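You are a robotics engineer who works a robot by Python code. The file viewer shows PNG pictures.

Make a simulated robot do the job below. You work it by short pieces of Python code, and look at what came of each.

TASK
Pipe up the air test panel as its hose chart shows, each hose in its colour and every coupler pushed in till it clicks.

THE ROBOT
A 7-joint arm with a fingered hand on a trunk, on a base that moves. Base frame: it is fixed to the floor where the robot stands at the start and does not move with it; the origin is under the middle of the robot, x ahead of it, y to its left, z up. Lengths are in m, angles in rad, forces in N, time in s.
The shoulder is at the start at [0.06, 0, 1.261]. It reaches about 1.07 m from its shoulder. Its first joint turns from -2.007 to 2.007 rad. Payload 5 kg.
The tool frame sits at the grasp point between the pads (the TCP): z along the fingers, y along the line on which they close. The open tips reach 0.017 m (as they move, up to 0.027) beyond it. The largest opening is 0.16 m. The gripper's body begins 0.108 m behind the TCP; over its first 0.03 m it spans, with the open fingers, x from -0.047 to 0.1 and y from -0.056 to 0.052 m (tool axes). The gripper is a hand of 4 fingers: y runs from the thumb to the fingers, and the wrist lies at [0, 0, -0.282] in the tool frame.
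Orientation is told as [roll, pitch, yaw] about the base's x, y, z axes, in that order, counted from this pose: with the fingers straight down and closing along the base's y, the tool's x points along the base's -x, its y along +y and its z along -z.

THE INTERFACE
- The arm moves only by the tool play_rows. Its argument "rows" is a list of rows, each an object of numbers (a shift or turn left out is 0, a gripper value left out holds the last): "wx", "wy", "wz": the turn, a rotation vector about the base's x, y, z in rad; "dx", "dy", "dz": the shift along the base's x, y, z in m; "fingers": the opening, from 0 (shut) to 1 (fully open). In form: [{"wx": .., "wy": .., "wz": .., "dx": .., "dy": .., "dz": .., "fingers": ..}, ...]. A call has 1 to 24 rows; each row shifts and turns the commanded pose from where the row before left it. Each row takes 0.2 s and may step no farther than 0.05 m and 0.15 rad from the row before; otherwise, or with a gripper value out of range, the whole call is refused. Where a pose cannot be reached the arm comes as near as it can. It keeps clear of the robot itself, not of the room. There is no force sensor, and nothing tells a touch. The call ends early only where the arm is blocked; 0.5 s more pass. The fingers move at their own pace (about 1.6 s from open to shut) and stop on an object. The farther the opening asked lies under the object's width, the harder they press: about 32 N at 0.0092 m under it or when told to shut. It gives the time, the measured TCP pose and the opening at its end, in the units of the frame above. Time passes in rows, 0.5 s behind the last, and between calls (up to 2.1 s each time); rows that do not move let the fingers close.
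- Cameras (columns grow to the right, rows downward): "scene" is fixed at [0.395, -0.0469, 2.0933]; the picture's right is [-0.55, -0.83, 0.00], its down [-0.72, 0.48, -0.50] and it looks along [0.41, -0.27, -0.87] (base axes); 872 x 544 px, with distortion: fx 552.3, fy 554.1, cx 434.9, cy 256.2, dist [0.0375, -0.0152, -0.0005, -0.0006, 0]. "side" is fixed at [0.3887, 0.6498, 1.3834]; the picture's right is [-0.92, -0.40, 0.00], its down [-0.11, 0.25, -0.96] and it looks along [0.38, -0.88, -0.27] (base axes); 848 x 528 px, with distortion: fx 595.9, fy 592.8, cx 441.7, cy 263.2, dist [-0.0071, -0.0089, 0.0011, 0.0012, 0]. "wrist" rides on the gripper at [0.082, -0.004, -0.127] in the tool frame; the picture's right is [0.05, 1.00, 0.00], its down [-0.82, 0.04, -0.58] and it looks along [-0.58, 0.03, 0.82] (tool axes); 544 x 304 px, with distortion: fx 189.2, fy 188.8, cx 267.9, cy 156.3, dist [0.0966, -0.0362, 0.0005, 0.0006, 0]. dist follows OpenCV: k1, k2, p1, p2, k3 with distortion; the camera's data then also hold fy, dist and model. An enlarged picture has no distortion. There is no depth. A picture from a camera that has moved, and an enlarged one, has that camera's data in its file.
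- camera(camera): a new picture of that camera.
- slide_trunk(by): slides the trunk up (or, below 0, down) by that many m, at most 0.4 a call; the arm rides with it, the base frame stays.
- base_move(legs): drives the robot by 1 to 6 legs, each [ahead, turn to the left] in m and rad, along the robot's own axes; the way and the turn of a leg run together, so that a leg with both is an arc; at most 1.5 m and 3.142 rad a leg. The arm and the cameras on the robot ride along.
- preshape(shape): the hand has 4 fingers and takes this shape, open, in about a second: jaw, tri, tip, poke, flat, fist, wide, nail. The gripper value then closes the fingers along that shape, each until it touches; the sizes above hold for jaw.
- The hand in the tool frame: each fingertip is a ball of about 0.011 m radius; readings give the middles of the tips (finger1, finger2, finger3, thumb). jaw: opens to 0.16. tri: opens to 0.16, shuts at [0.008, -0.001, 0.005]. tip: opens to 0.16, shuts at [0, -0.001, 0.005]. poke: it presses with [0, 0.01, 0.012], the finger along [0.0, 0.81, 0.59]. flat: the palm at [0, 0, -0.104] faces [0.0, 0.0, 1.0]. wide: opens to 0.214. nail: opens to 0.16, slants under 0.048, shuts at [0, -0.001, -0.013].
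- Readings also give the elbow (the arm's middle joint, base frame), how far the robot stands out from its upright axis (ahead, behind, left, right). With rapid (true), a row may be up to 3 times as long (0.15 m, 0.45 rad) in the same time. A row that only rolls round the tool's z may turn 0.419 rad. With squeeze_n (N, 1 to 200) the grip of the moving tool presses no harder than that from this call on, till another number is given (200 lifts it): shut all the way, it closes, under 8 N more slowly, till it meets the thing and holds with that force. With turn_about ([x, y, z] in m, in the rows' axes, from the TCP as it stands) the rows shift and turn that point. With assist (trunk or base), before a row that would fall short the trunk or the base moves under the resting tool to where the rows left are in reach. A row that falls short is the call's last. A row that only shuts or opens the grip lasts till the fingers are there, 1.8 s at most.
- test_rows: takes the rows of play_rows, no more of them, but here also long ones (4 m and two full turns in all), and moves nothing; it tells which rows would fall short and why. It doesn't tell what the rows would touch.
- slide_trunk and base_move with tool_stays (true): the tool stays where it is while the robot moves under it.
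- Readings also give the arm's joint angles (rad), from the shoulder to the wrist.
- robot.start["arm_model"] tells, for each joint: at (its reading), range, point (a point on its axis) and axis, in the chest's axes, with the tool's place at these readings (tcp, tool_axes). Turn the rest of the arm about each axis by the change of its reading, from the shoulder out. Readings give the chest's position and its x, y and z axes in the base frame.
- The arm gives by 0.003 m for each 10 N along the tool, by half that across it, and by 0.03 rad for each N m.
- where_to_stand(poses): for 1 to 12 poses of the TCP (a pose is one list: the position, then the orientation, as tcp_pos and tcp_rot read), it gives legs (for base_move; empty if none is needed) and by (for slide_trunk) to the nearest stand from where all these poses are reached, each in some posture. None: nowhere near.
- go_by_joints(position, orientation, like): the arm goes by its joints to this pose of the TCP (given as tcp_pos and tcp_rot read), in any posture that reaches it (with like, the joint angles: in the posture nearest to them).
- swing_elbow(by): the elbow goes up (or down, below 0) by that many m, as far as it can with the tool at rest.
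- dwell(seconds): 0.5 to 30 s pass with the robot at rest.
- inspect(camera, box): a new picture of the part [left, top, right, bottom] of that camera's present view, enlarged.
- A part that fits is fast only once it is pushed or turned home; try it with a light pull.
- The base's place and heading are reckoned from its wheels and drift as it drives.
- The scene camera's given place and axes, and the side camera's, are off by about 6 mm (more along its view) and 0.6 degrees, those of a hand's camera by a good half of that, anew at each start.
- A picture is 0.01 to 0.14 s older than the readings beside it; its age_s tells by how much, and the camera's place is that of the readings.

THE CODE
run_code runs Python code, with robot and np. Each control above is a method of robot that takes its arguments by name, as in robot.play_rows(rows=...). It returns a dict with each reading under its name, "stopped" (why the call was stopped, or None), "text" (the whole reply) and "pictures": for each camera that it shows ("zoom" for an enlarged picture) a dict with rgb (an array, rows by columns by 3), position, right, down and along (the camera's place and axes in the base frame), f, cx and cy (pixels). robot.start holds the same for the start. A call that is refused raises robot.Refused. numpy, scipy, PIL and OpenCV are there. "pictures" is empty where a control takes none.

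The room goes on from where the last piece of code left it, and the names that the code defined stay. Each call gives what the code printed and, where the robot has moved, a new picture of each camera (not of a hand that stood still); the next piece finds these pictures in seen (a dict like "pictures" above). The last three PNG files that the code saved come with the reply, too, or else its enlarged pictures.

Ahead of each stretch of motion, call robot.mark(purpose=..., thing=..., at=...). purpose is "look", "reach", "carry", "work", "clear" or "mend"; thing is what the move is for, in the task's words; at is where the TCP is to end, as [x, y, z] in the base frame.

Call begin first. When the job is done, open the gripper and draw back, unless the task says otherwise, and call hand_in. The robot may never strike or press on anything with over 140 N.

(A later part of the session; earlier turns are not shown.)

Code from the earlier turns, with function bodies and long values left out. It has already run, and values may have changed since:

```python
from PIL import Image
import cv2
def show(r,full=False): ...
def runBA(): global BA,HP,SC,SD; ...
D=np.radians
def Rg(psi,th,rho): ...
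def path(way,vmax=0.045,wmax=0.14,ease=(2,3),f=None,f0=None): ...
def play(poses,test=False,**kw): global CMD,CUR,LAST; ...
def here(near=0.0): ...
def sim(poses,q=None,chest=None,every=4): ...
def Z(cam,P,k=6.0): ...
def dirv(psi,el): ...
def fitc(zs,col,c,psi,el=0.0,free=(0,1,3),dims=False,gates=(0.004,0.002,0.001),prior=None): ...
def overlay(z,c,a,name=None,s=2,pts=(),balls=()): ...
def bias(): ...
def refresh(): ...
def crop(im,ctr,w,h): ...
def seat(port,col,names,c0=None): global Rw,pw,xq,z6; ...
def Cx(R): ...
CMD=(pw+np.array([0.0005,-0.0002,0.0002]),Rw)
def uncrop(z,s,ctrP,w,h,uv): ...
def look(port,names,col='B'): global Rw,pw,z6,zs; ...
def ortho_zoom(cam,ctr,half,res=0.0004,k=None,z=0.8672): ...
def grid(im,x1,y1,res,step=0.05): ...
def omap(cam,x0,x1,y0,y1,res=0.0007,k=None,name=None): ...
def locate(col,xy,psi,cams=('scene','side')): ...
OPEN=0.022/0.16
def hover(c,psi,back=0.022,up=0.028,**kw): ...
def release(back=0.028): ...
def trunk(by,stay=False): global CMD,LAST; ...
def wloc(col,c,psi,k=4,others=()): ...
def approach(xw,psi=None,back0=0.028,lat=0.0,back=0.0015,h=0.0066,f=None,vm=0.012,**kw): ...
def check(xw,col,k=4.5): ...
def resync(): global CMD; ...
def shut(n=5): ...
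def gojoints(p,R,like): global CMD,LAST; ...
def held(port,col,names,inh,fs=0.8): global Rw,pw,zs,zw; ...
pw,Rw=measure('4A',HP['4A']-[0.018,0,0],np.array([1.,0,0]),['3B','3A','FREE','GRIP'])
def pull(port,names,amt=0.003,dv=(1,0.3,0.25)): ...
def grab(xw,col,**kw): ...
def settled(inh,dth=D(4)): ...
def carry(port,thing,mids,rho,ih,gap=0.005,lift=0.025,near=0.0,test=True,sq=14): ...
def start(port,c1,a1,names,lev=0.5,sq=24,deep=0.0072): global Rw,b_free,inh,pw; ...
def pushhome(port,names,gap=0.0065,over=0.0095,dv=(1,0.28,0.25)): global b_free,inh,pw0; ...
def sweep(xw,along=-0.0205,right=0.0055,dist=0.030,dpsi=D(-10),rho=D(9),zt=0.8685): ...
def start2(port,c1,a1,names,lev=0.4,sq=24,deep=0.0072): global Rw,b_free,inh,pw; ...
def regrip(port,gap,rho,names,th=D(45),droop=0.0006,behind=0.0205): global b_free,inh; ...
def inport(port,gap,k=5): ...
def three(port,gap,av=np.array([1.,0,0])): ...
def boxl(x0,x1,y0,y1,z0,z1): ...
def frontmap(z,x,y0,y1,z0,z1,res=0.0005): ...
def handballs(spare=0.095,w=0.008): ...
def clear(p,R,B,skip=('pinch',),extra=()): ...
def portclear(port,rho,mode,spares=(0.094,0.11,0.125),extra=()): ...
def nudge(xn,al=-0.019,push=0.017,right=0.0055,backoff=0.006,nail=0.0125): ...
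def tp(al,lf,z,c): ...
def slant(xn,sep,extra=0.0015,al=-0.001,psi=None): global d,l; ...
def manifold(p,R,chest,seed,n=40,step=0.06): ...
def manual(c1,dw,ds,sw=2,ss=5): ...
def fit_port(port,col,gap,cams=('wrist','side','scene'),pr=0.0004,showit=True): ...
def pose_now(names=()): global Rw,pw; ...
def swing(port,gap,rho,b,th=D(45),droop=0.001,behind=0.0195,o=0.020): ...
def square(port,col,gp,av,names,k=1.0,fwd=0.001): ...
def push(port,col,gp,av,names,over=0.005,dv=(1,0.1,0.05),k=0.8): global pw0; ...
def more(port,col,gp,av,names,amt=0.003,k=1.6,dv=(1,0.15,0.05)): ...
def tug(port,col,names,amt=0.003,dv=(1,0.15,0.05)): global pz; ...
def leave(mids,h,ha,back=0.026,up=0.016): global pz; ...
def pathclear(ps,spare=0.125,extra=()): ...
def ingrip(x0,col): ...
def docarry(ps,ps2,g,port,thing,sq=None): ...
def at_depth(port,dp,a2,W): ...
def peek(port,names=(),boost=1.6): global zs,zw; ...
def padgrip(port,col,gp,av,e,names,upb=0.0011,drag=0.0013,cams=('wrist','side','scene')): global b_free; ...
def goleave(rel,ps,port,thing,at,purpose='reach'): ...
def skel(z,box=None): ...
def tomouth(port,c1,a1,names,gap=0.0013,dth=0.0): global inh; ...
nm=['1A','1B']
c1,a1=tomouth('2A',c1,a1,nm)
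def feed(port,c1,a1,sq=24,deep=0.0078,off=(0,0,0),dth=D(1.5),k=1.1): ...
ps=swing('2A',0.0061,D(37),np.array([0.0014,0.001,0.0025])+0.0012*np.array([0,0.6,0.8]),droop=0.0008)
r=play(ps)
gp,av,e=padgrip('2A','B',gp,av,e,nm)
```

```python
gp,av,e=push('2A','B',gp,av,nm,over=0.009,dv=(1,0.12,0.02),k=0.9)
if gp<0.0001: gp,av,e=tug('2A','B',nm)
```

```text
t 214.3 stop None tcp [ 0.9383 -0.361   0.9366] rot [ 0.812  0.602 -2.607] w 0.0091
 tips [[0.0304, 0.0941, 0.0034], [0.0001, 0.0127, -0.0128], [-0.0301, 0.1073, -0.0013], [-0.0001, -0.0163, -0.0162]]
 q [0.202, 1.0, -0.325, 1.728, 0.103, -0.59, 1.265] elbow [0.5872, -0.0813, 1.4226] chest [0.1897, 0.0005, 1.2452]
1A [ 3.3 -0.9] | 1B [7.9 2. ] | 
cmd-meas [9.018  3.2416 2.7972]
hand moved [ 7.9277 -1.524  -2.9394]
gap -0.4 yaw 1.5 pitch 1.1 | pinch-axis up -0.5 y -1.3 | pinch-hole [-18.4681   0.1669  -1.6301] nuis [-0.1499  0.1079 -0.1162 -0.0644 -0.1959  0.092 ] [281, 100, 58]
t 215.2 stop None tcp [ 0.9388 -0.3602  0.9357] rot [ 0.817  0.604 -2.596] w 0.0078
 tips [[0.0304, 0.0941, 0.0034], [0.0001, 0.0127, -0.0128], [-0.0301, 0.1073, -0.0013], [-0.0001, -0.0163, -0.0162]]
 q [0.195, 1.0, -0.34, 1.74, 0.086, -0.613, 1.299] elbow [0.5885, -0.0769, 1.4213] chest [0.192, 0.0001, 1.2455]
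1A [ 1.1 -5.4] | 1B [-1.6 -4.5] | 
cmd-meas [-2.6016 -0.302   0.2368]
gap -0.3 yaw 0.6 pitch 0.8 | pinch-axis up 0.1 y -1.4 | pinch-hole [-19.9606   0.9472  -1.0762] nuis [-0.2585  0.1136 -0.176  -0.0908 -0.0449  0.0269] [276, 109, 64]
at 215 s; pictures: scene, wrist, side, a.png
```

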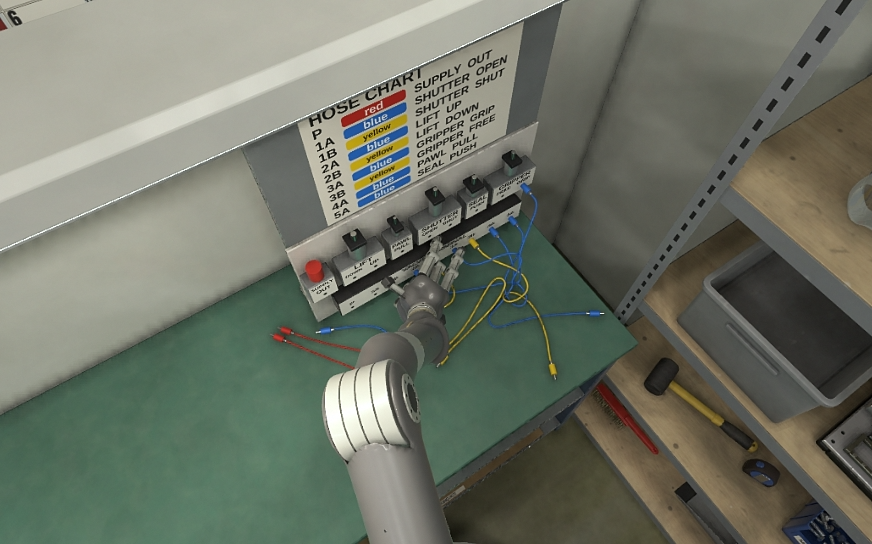

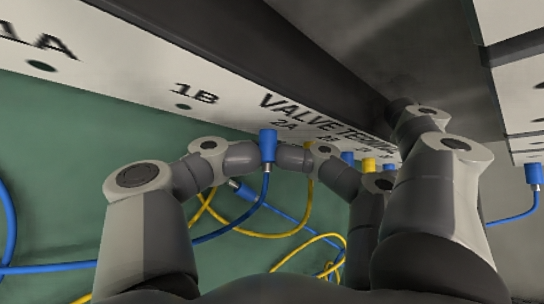

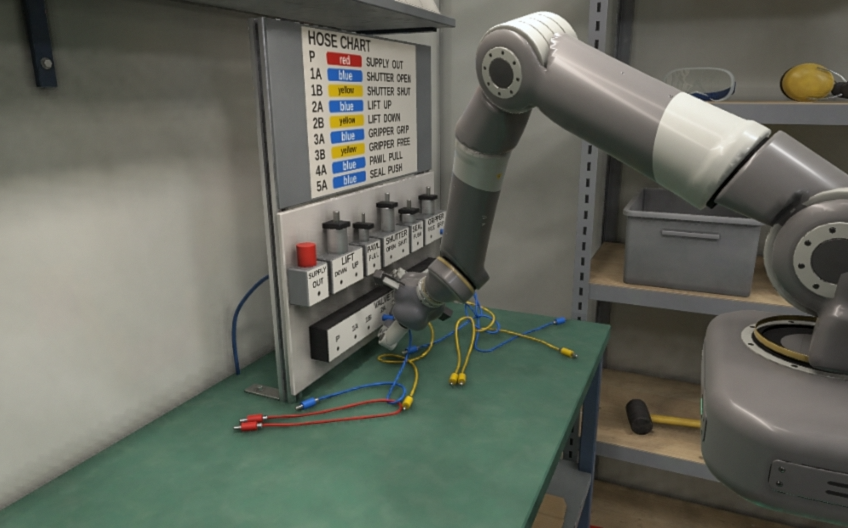

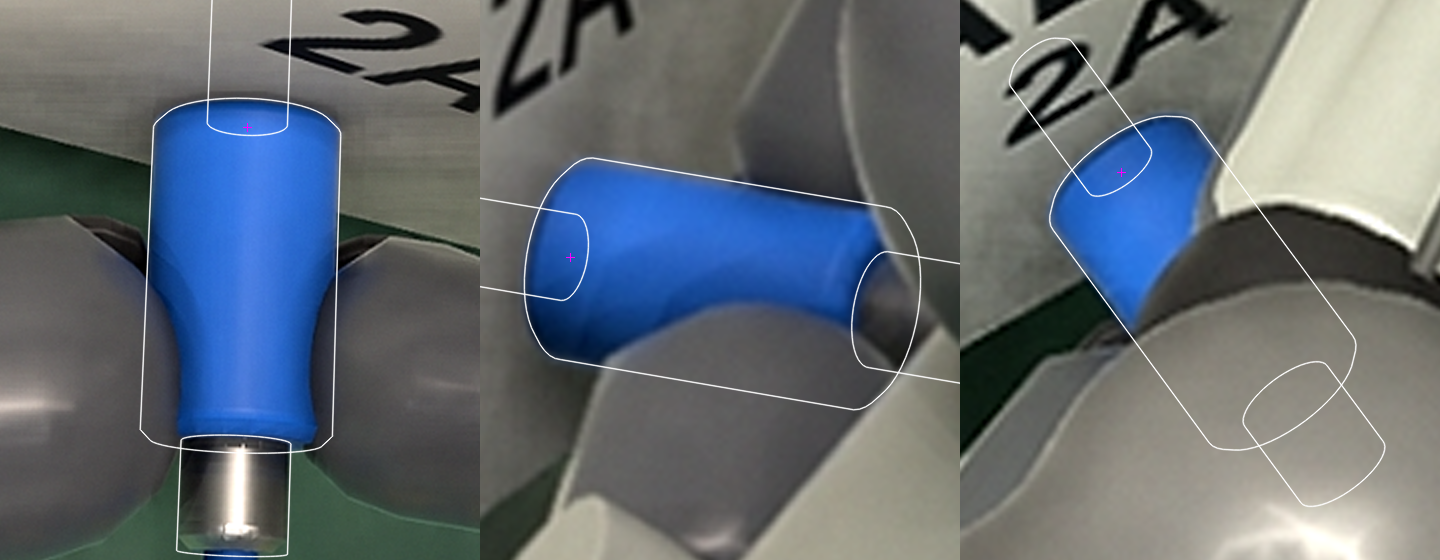

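```python
xc=locate('Y',(0.757,-0.304),D(108),cams=('side',))
im=np.array(Image.open('a.png'))
xf=locate('Y',(0.771,-0.299),D(100),cams=('side',))
Image.fromarray(np.hstack([im,np.array(Image.open('a.png'))])).save('a.png')
omap('side',0.6,1.1,-0.6,0.1,0.0007,name='b.png')
h,ha=hover(xc[:3],xc[3],back=0.026,up=0.028,lat=0.008,rho=D(6.3))
rel,ps=leave([([0.84,-0.35,0.985],[45,40,22])],h,ha)
print(pathclear(ps));q=sim(ps,every=3)
```

```text
coupler [ 0.7546 -0.3019  0.8674] 108.94932428569545 8.791430224573162e-05 [147]
coupler [ 0.7684 -0.2964  0.8674] 101.59059653658184 5.6102739527430293e-05 [166]
(np.float64(1.9), 0, ('f1', 'shut'))
0 [ 0.17  0.97 -0.35  1.8   0.1  -0.63  1.29] 0.0 elbow [ 0.58 -0.07  1.43] wrist [ 0.73 -0.23  1.1 ]
3 [ 0.53  0.8  -0.15  1.9  -0.63 -0.67  1.54] 0.0 elbow [ 0.51 -0.16  1.49] wrist [ 0.66 -0.31  1.15]
6 [ 0.73  0.83 -0.09  1.69 -1.51 -0.88  2.13] 0.0 elbow [ 0.48 -0.21  1.48] wrist [ 0.65 -0.41  1.18]
9 [ 0.77  0.97 -0.11  1.39 -1.82 -1.31  2.4 ] 0.0 elbow [ 0.49 -0.24  1.43] wrist [ 0.68 -0.48  1.18]
12 [ 0.76  1.16 -0.09  1.06 -1.98 -1.68  2.5 ] 0.0 elbow [ 0.52 -0.26  1.36] wrist [ 0.74 -0.51  1.16]
15 [ 0.72  1.32 -0.08  0.84 -2.06 -1.9   2.51] 0.0 elbow [ 0.54 -0.26  1.3 ] wrist [ 0.79 -0.51  1.12]
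16 [ 0.72  1.34 -0.08  0.81 -2.07 -1.92  2.5 ] 0.0001 elbow [ 0.54 -0.26  1.3 ] wrist [ 0.79 -0.5   1.12]
at 215 s; pictures: a.png, b.png
```

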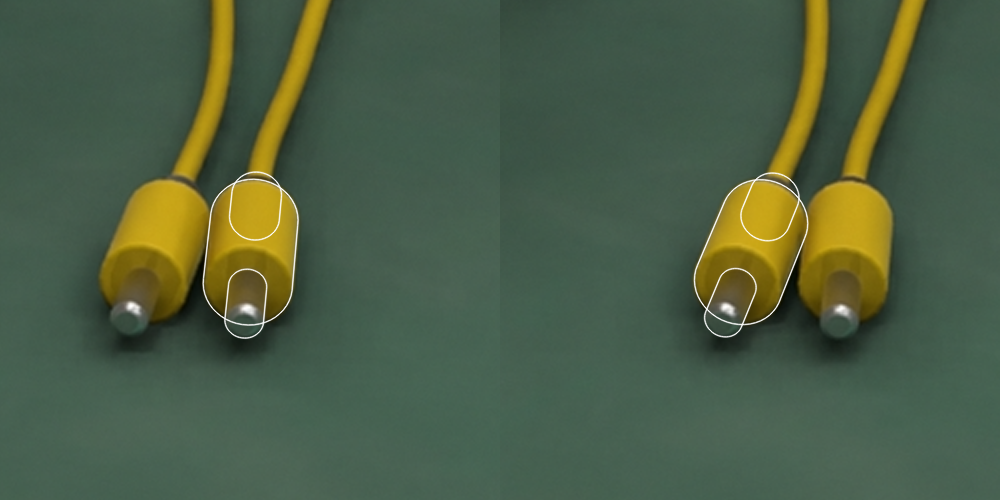

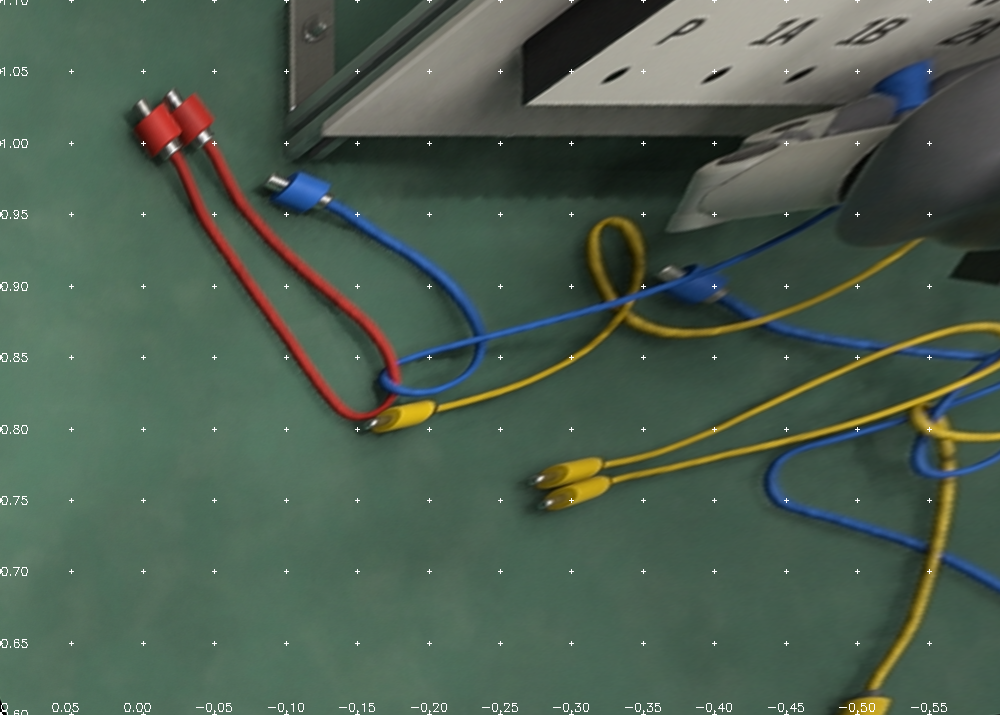

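```python
goleave(rel,ps,'2A','yellow hose coupler for 1B',xc[:3])
xw,z=wloc('Y',xc[:3],xc[3],3.5)
xy,e,n=fitc([z],'Y',xf[:3],xf[3]);d=dirv(xw[3],0);l=np.array([-d[1],d[0],0]);print(xy[:3],np.degrees(xy[3]),(xy[:3]-xw[:3])@d,(xy[:3]-xw[:3])@l)
Image.fromarray(Z('side',xw[:3],6)['rgb']).save('b.png')
```

```text
t 219.9 stop None tcp [ 0.7561 -0.3333  0.8968] rot [ 0.138  0.658 -1.158] w 0.0222
 tips [[0.0296, 0.1239, -0.0148], [-0.0001, 0.0214, -0.0118], [-0.0307, 0.1229, -0.0141], [-0.0005, -0.0239, -0.0143]]
 q [0.688, 1.34, -0.173, 0.808, -1.977, -1.95, 2.485] elbow [0.5486, -0.2468, 1.2958] chest [0.1906, -0.0004, 1.2454]
cmd-meas [0.6263 2.7989 0.1154] [108.7768  37.9424   6.2347]
coupler [ 0.7563 -0.3045  0.8674] 109.42400512429752 8.858958558360293e-05 [225]
[ 0.7701 -0.2989  0.8674] 101.30085934162622 0.0006947242216764571 -0.014860363969151363
at 220 s; pictures: scene, wrist, side, a.png, b.png
```

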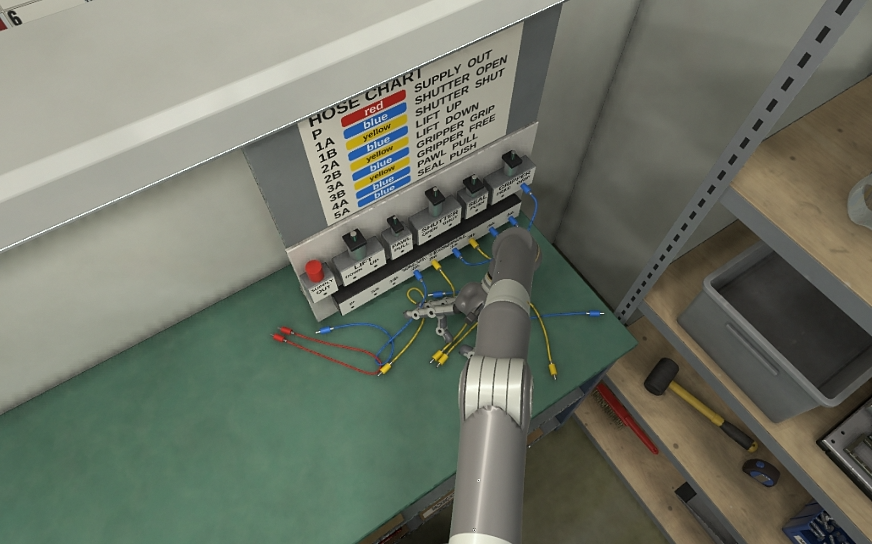

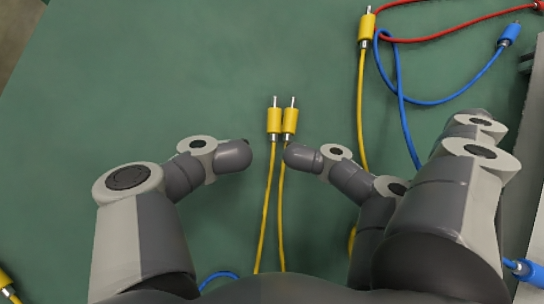

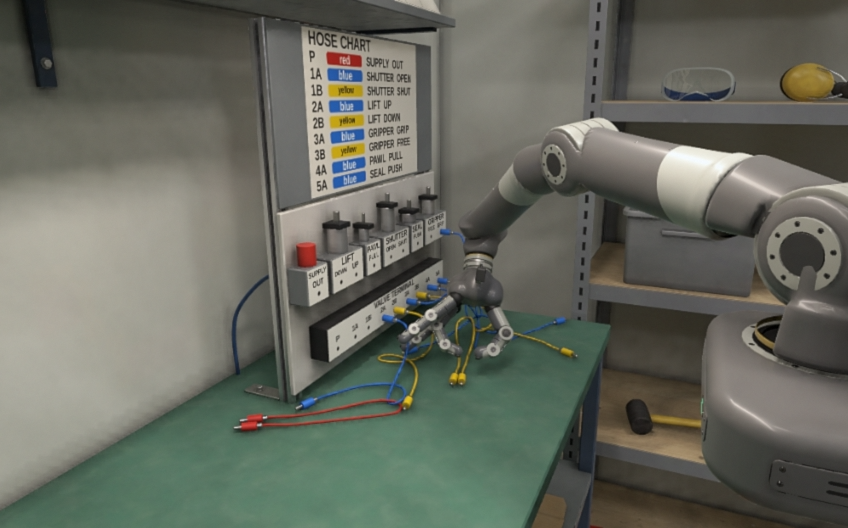

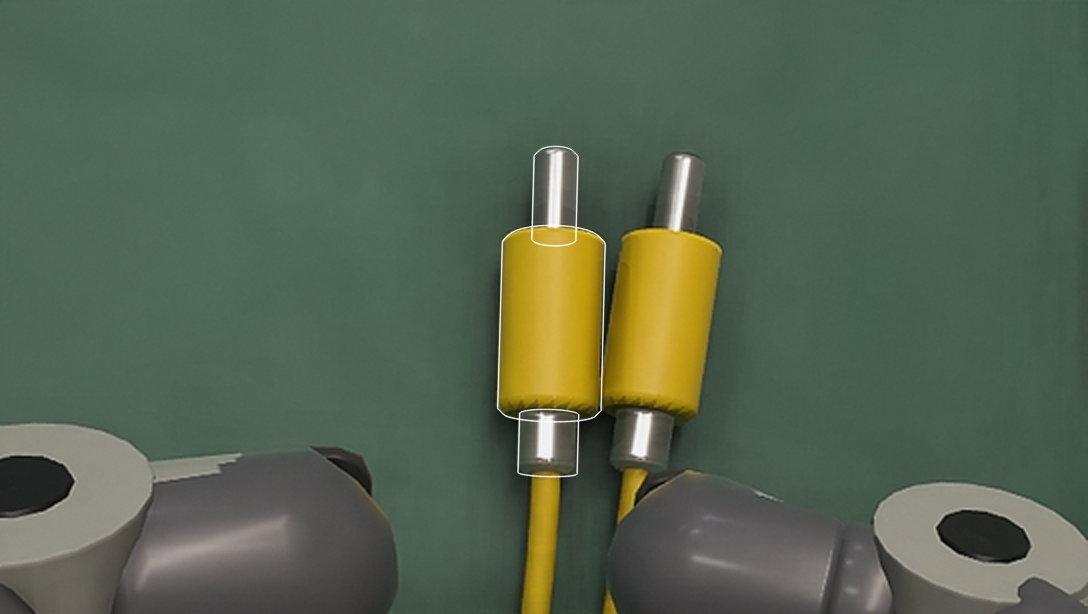

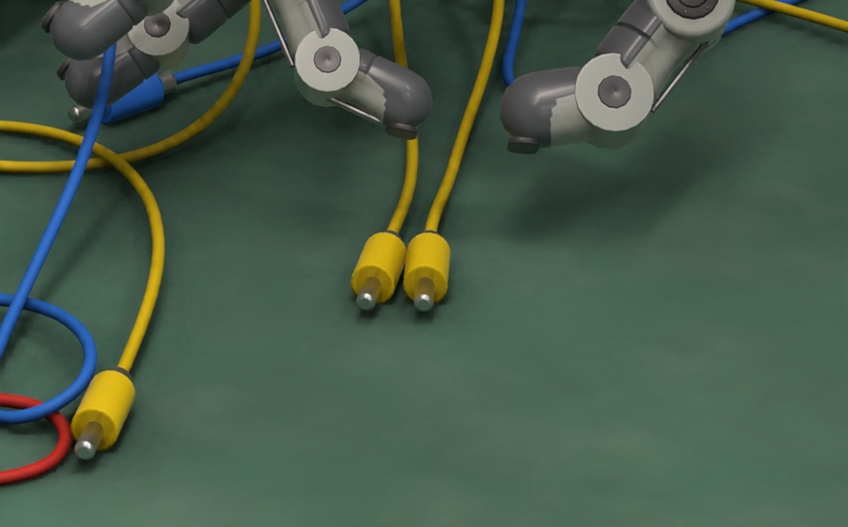

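```python
b=bias();print(b);b[2]=0.0001
d=dirv(xw[3],0);l=np.array([-d[1],d[0],0]);a=np.array([xw[3],D(38),D(6.3)])
T_=lambda al,lf,z:(tp(al,lf,z,xw)+b,a)
lf0=0.0125-0.0048
ps=path([here(xw[3]),T_(-0.0225,lf0,0.878),T_(-0.022,lf0,0.8683)],vmax=0.012,ease=(1,1))
ps+=path([T_(-0.022,lf0,0.8683),T_(-0.021,lf0+0.005,0.8668),T_(-0.019,lf0+0.029,0.8667)],vmax=0.008,ease=(0,1))
ps+=path([T_(-0.019,lf0+0.029,0.8667),T_(-0.018,0.020,0.8745),T_(-0.002,0.016,0.8775)],vmax=0.011,ease=(0,1))
print(len(ps))
robot.mark(purpose='work',thing='slide the yellow coupler clear of its twin',at=ps[-1][0].tolist())
r=play(ps);show(r);refresh()
Image.fromarray(cv2.resize(Z('wrist',CMD[0]-[0,0,0.01],3.2)['rgb'],None,fx=2,fy=2)).save('b.png')
xn3,z=wloc('Y',xw[:3]+0.015*l,xw[3],3.5)
xy,e,n=fitc([z],'Y',xy[:3],xy[3]);print('sep',(xy[:3]-xn3[:3])@d,(xy[:3]-xn3[:3])@l,e,n)
```

```text
[0.0006 0.0028 0.0001]
13
t 222.9 stop None tcp [ 0.7415 -0.3102  0.8776] rot [ 0.139  0.658 -1.15 ] w 0.0222
 tips [[0.0296, 0.1239, -0.0148], [-0.0001, 0.0214, -0.0118], [-0.0307, 0.1229, -0.0141], [-0.0005, -0.0239, -0.0143]]
 q [0.653, 1.295, -0.194, 0.969, -2.019, -1.817, 2.363] elbow [0.5516, -0.2379, 1.3137] chest [0.1909, -0.0005, 1.2455]
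coupler [ 0.7446 -0.3043  0.8674] 115.77197537120529 0.0003269805764306783 [251]
Traceback (most recent call last):
  File "code163", line 14, in <module>
    xy,e,n=fitc([z],'Y',xy[:3],xy[3]);print('sep',(xy[:3]-xn3[:3])@d,(xy[:3]-xn3[:3])@l,e,n)
           ~~~~^^^^^^^^^^^^^^^^^^^^^^
  File "code24", line 42, in fitc
    s=least_squares(f,x[free],x_scale=np.array([.001]*3+[.05,.05,.001,.001])[free],loss='cauchy',diff_step=None,max_nfev=40)
  File "code24", line 41, in f
    return np.concatenate(r)
           ~~~~~~~~~~~~~~^^^
ValueError: need at least one array to concatenate
at 223 s; pictures: scene, wrist, side, b.png, a.png
```

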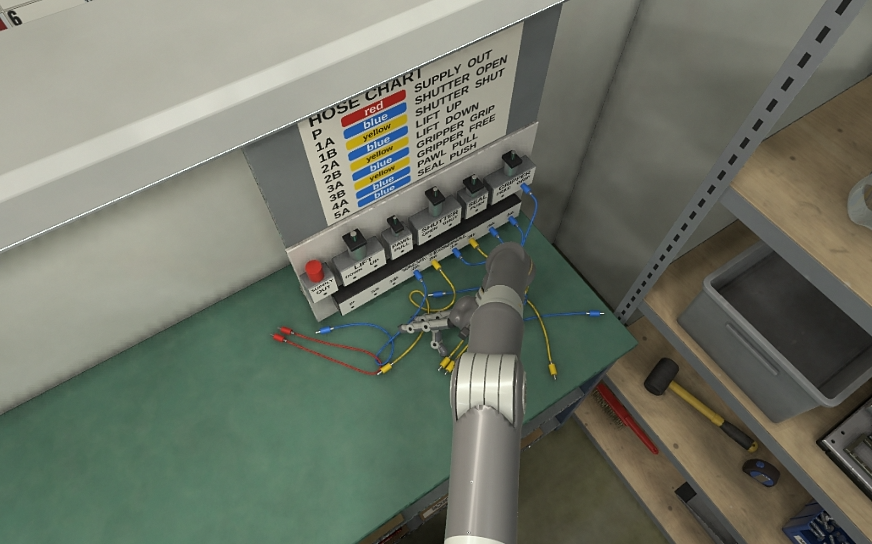

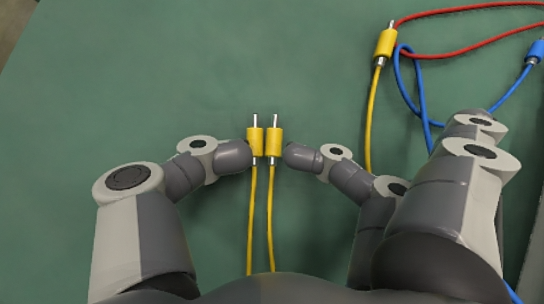

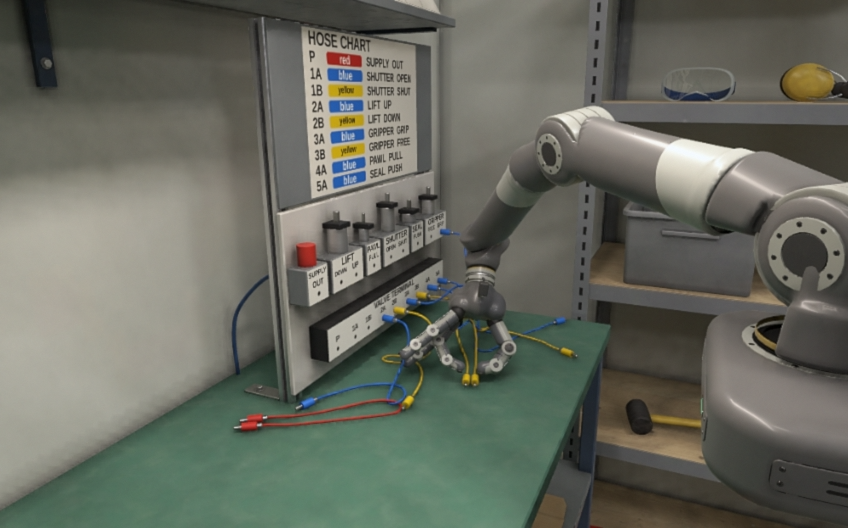

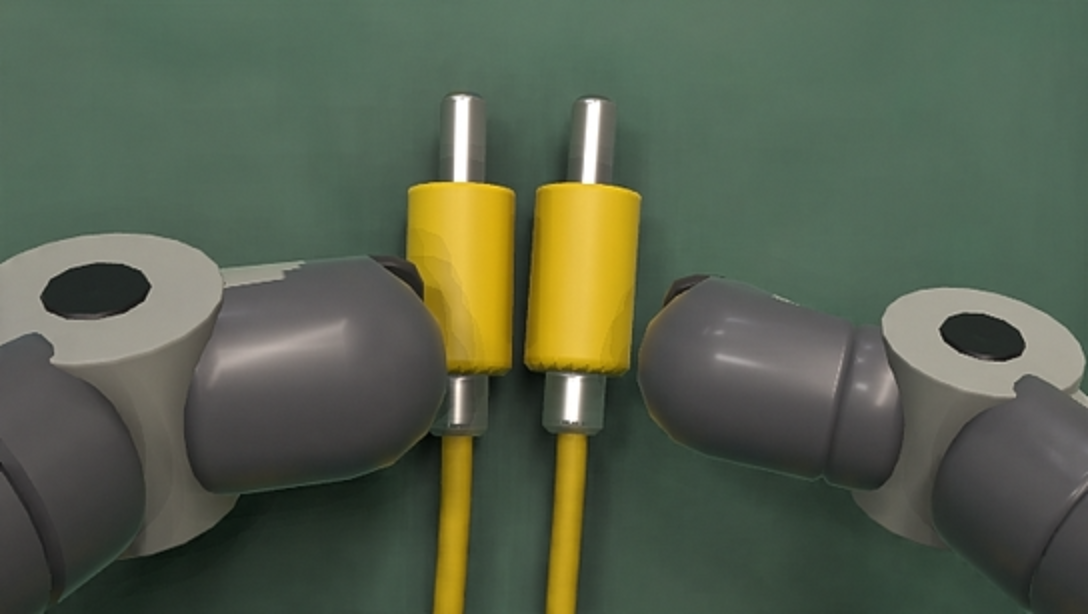

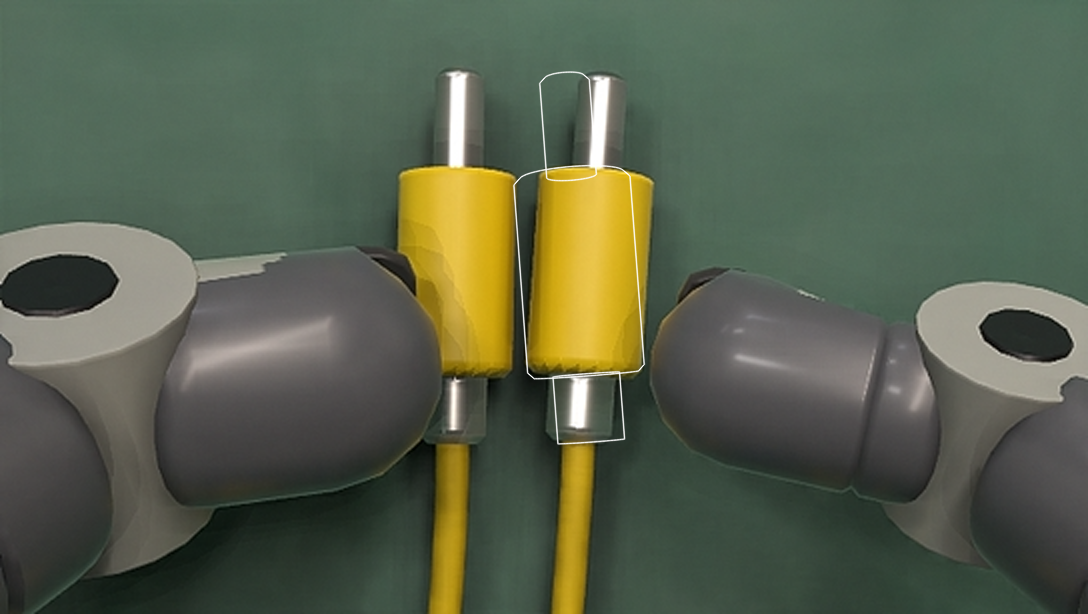

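```python
z=Z('wrist',xw[:3]+0.02*l,3.5)
xl,e,n=fitc([z],'Y',xw[:3]+0.0275*l+0.002*d,D(111),gates=(0.002,0.0012,0.0007));print(xl[:3],np.degrees(xl[3]),e,n)
xr,e,n=fitc([z],'Y',xw[:3]+0.0105*l+0.002*d,D(108),gates=(0.002,0.0012,0.0007));print(xr[:3],np.degrees(xr[3]),e,n)
Image.fromarray(np.maximum(overlay(z,xl[:3],dirv(xl[3],0),None,2),overlay(z,xr[:3],dirv(xr[3],0),None,2))).save('a.png')
print((xr[:3]-xl[:3])@d,(xr[:3]-xl[:3])@l,bias())
```

```text
[ 0.731  -0.31    0.8674] 110.48524965606015 8.420473066358727e-05 [229]
[ 0.7458 -0.3038  0.8674] 107.43442958808714 0.00010782257543745623 [301]
0.0009029024730730133 -0.016023032147188598 [0.0008 0.0013 0.0007]
at 223 s; pictures: a.png
```

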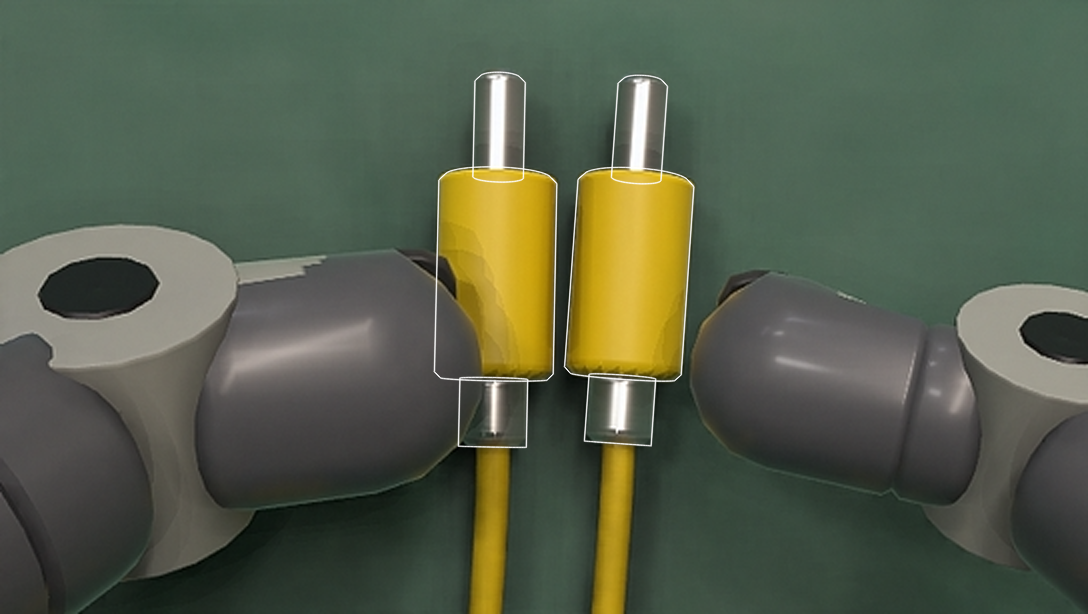

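```python
b=np.array([0.0007,0.0015,0.0004])
d=dirv(xl[3],0);l=np.array([-d[1],d[0],0]);a=np.array([xl[3],D(38),D(6.0)])
T_=lambda al,lf,z:(tp(al,lf,z,xl)+b,a)
o=0.032/0.16
ps=path([here(xl[3]),T_(-0.022,0.010,0.880),T_(-0.025,0.0138,0.874),T_(-0.025,0.0138,0.8672)],vmax=0.011,ease=(1,1),f=o)
ps+=path([T_(-0.025,0.0138,0.8672),T_(-0.024,-0.013,0.8670)],vmax=0.008,ease=(0,1),f=o)
ps+=path([T_(-0.024,-0.013,0.8670),T_(-0.022,-0.008,0.878),T_(-0.006,0.002,0.879)],vmax=0.012,ease=(0,1),f=OPEN)
print(len(ps))
robot.mark(purpose='mend',thing='slide the far yellow coupler clear of its twin',at=ps[-1][0].tolist())
r=play(ps);show(r);refresh()
Image.fromarray(cv2.resize(Z('wrist',CMD[0]-[0,0,0.01],2.8)['rgb'],None,fx=2,fy=2)).save('b.png')
xn3,z=wloc('Y',xl[:3],xl[3],3.5)
```

```text
13
t 225.8 stop None tcp [ 0.7305 -0.3167  0.8787] rot [ 0.126  0.659 -1.138] w 0.0214
 tips [[0.0297, 0.1253, -0.0158], [-0.0001, 0.0214, -0.0118], [-0.0298, 0.1238, -0.0149], [-0.0005, -0.0239, -0.0143]]
 q [0.651, 1.295, -0.218, 0.972, -2.011, -1.838, 2.346] elbow [0.5515, -0.2385, 1.3138] chest [0.1909, -0.0006, 1.2455]
coupler [ 0.7309 -0.3097  0.8674] 110.49021764347196 0.00013884017946769 [301]
at 226 s; pictures: scene, wrist, side, b.png, a.png
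```

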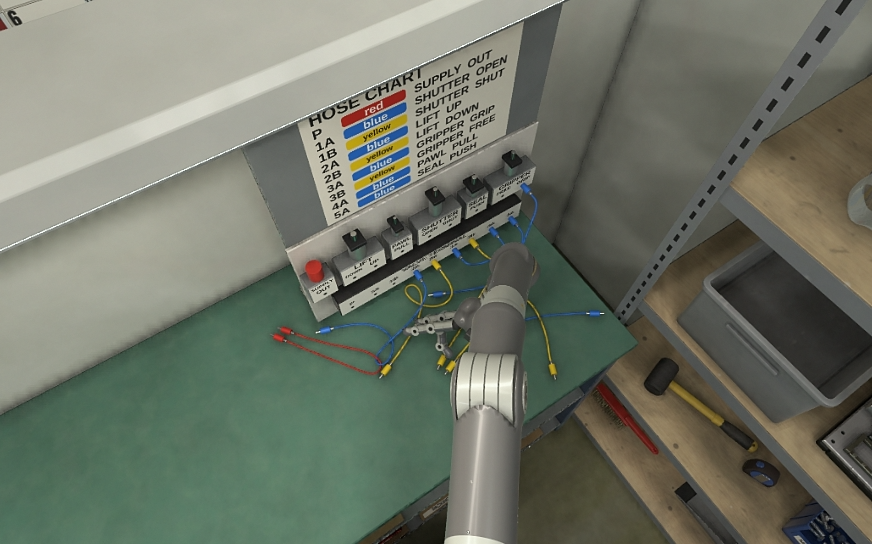

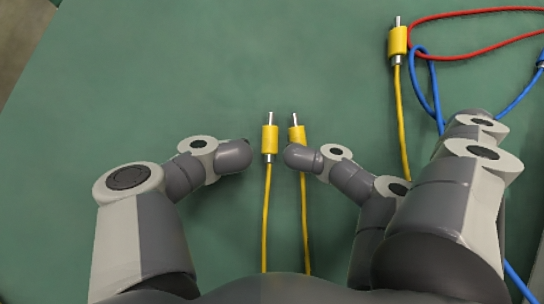

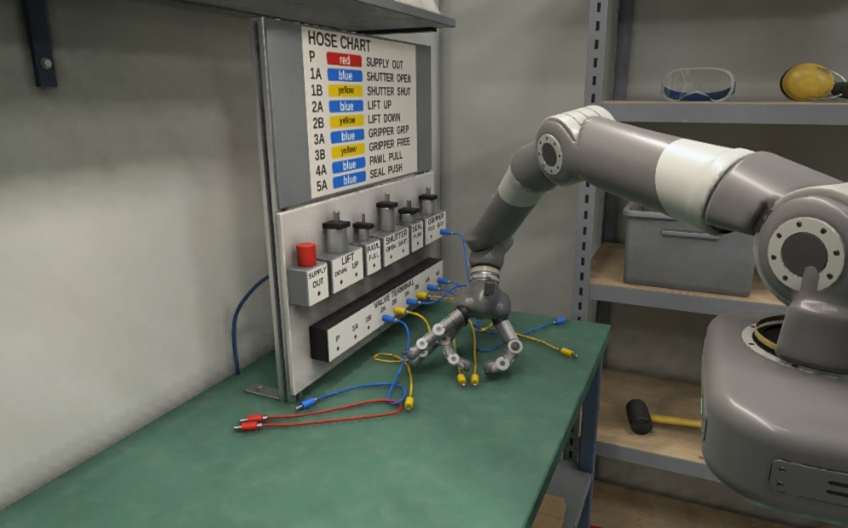

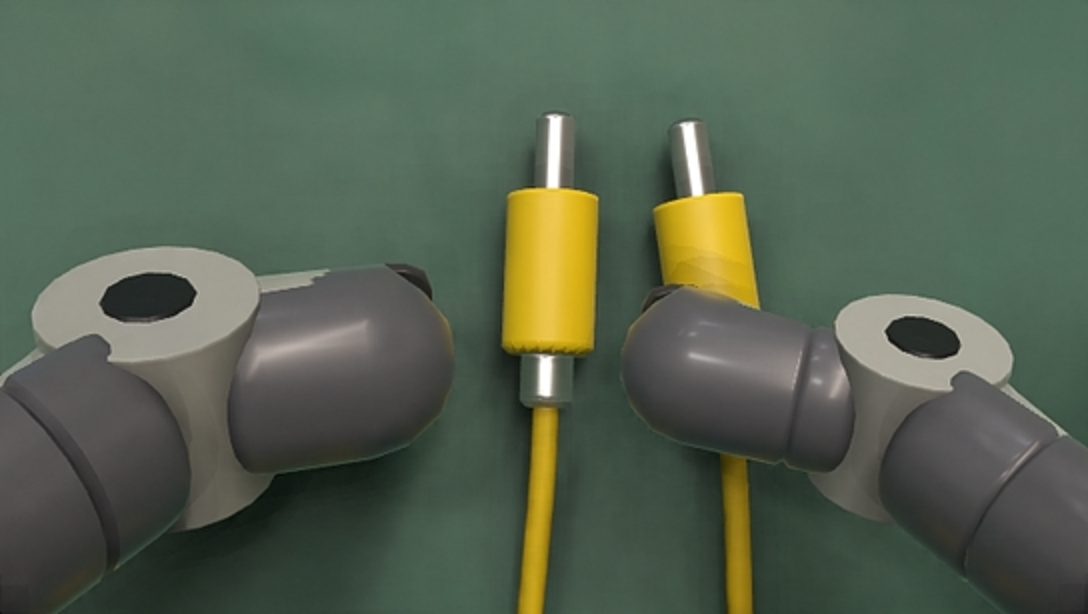

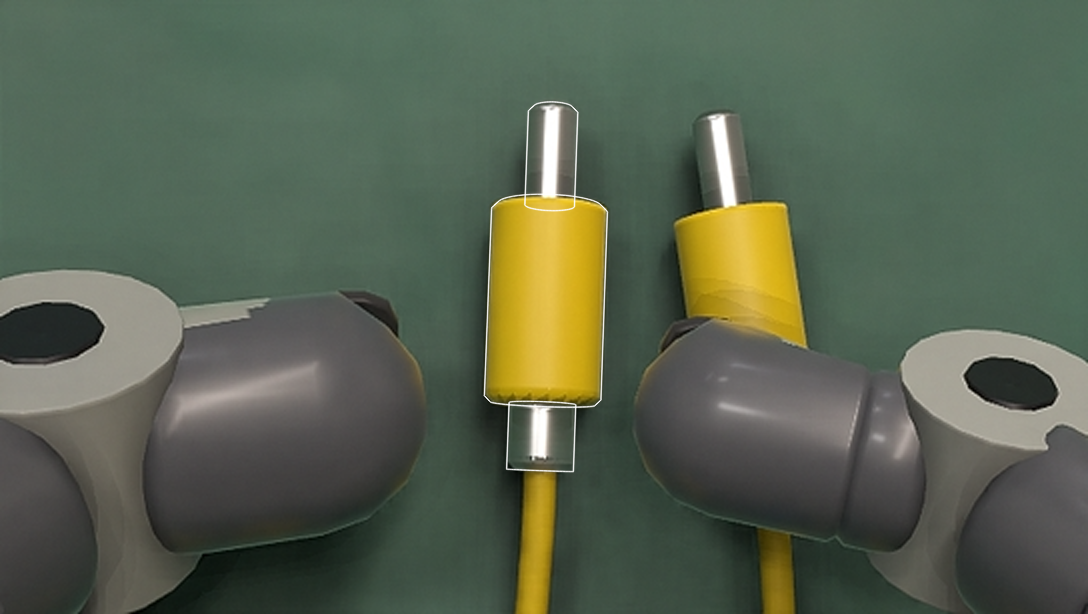

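```python
b0_=bias();print(b0_)
def slant(xn,sep,extra=0.0015,al=0.0,psi=None,b=None):
    global d,l
    psi=xn[3] if psi is None else psi
    d=dirv(psi,0);l=np.array([-d[1],d[0],0]);a=np.array([psi,D(38),D(6)]);b=bias()*[1,1,0.5] if b is None else b
    lfe=max(0.002,0.021+0.0145-sep+extra);ps=[]
    for lf in np.linspace(min(0.0042,lfe),lfe,3):
        off=min(0.0179,sep-0.021+lf);h=max(0.0059,0.007+np.sqrt(0.018**2-off**2)-0.0115+0.0003)
        ps.append((tp(al,lf,0.8605+h,xn)+b,Rg(*a),None))
    return ps
ps=slant(xn3,0.0245,psi=D(112));print([np.round(p[0],4) for p in ps])
robot.mark(purpose='reach',thing='yellow hose coupler for 1B',at=ps[-1][0].tolist())
r=play(ps);r=shut(6);show(r)
inh=(np.array([0.0,0,-0.0005]),None)
inh=ingrip(xn3,'Y')
```

```text
[0.0012 0.0022 0.0017]
[array([ 0.7282, -0.3092,  0.8734]), array([ 0.7243, -0.3107,  0.8707]), array([ 0.7205, -0.3123,  0.8672])]
width 0.0081 t 228.7
t 228.7 stop None tcp [ 0.7195 -0.3139  0.8661] rot [ 0.13   0.659 -1.109] w 0.0081
 tips [[0.0309, 0.1232, -0.0139], [-0.0003, 0.0169, -0.0122], [-0.03, 0.1239, -0.014], [-0.0006, -0.0135, -0.0138]]
 q [0.658, 1.297, -0.202, 1.004, -2.056, -1.798, 2.297] elbow [0.5473, -0.2419, 1.3087] chest [0.1918, 0.0002, 1.2472]
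in hand [ 0.1426  1.7148 -1.409 ] [0.7881 0.     0.6155]
at 229 s; pictures: scene, wrist, side, a.png
```

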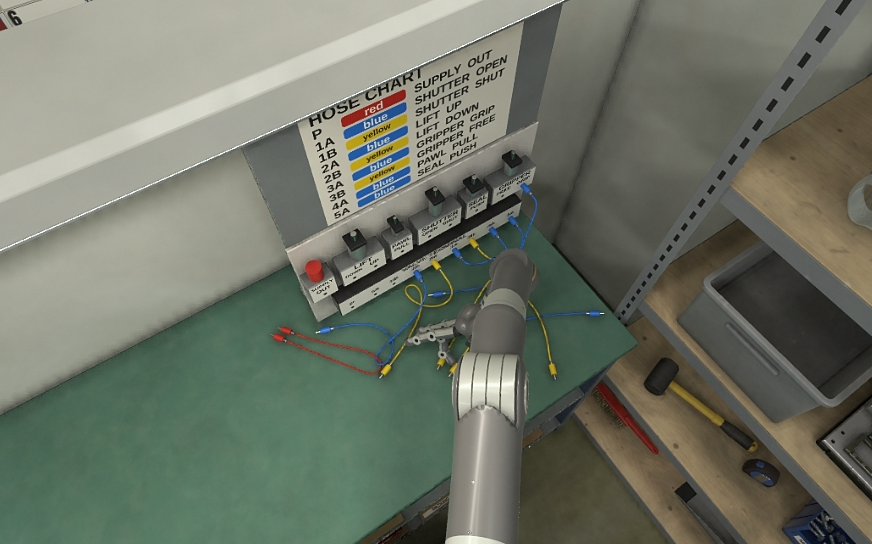

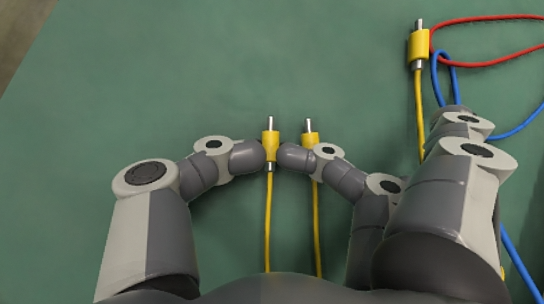

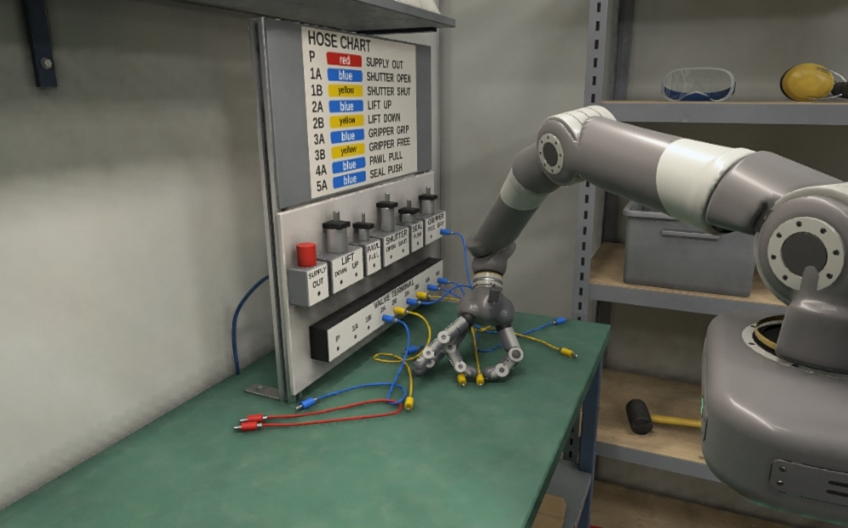

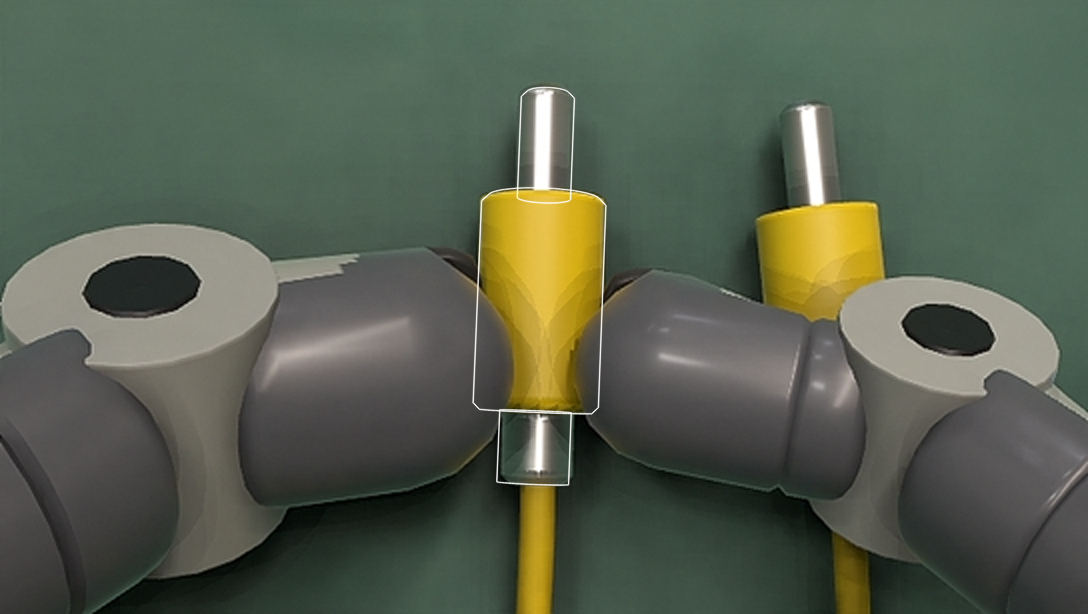

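```python
inh[0][1]=0.0022
ps,ps2,g=carry('1B','',[([0.76,-0.315,0.945],[68,38,17]),([0.82,-0.30,0.965],[25,36,29])],D(35.5),inh,near=D(112),lift=0.03)
g=g+[0.001,0.001,0.0015];ps2=[(p+[0.001,0.001,0.0015],R,f) for p,R,f in ps2]
q=sim(ps+ps2,every=5);print(pathclear((ps+ps2)[3:],0.1))
docarry(ps,ps2,g,'1B','yellow hose coupler')
nm=['P','1A','1B']
c1,a1=held('1B','Y',nm,inh)
```

```text
17 5
0 [ 0.66  1.28 -0.2   1.02 -2.06 -1.81  2.3 ] 0.0001 elbow [ 0.55 -0.24  1.32] wrist [ 0.76 -0.48  1.1 ]
5 [ 0.72  1.02 -0.2   1.41 -1.86 -1.47  2.26] 0.0 elbow [ 0.51 -0.24  1.42] wrist [ 0.67 -0.48  1.15]
10 [ 0.69  0.76 -0.12  1.93 -1.32 -0.82  1.84] 0.0001 elbow [ 0.48 -0.19  1.5 ] wrist [ 0.6  -0.36  1.17]
15 [ 0.02  0.83 -0.4   1.98  0.16 -0.46  1.19] 0.0 elbow [ 0.56 -0.02  1.48] wrist [ 0.7  -0.17  1.14]
20 [-0.1   0.94 -0.5   1.81  0.3  -0.3   1.14] 0.0001 elbow [0.59 0.01 1.45] wrist [ 0.76 -0.16  1.14]
21 [-0.1   0.95 -0.5   1.8   0.3  -0.29  1.14] 0.0 elbow [0.59 0.01 1.44] wrist [ 0.76 -0.16  1.14]
(np.float64(12.3), 18, ('f1', 'term'))
t 235.8 stop None tcp [ 0.918  -0.2913  0.9424] rot [ 0.709  0.465 -2.76 ] w 0.0065
 tips [[0.0302, 0.1104, -0.0035], [-0.0004, 0.0145, -0.0119], [-0.0299, 0.1097, -0.0043], [-0.0002, -0.0141, -0.014]]
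 q [-0.108, 0.951, -0.515, 1.806, 0.274, -0.297, 1.175] elbow [0.586, 0.0201, 1.4428] chest [0.1919, 0.0003, 1.2467]
P [ 2.  -4.7] | 1A [ 6.3 -0.8] | 1B [ 5.1 -1.3] | 
tip-hole mm [-6.7868  1.3862  0.019 ] axis [0.9948 0.0591 0.0834] in hand [-1.1229  1.7313  0.2295] [0.8821 0.0117 0.4709] cmd-meas [2.7624 0.9528 2.5743] pnp 0.8
at 236 s; pictures: scene, wrist, side, a.png
```

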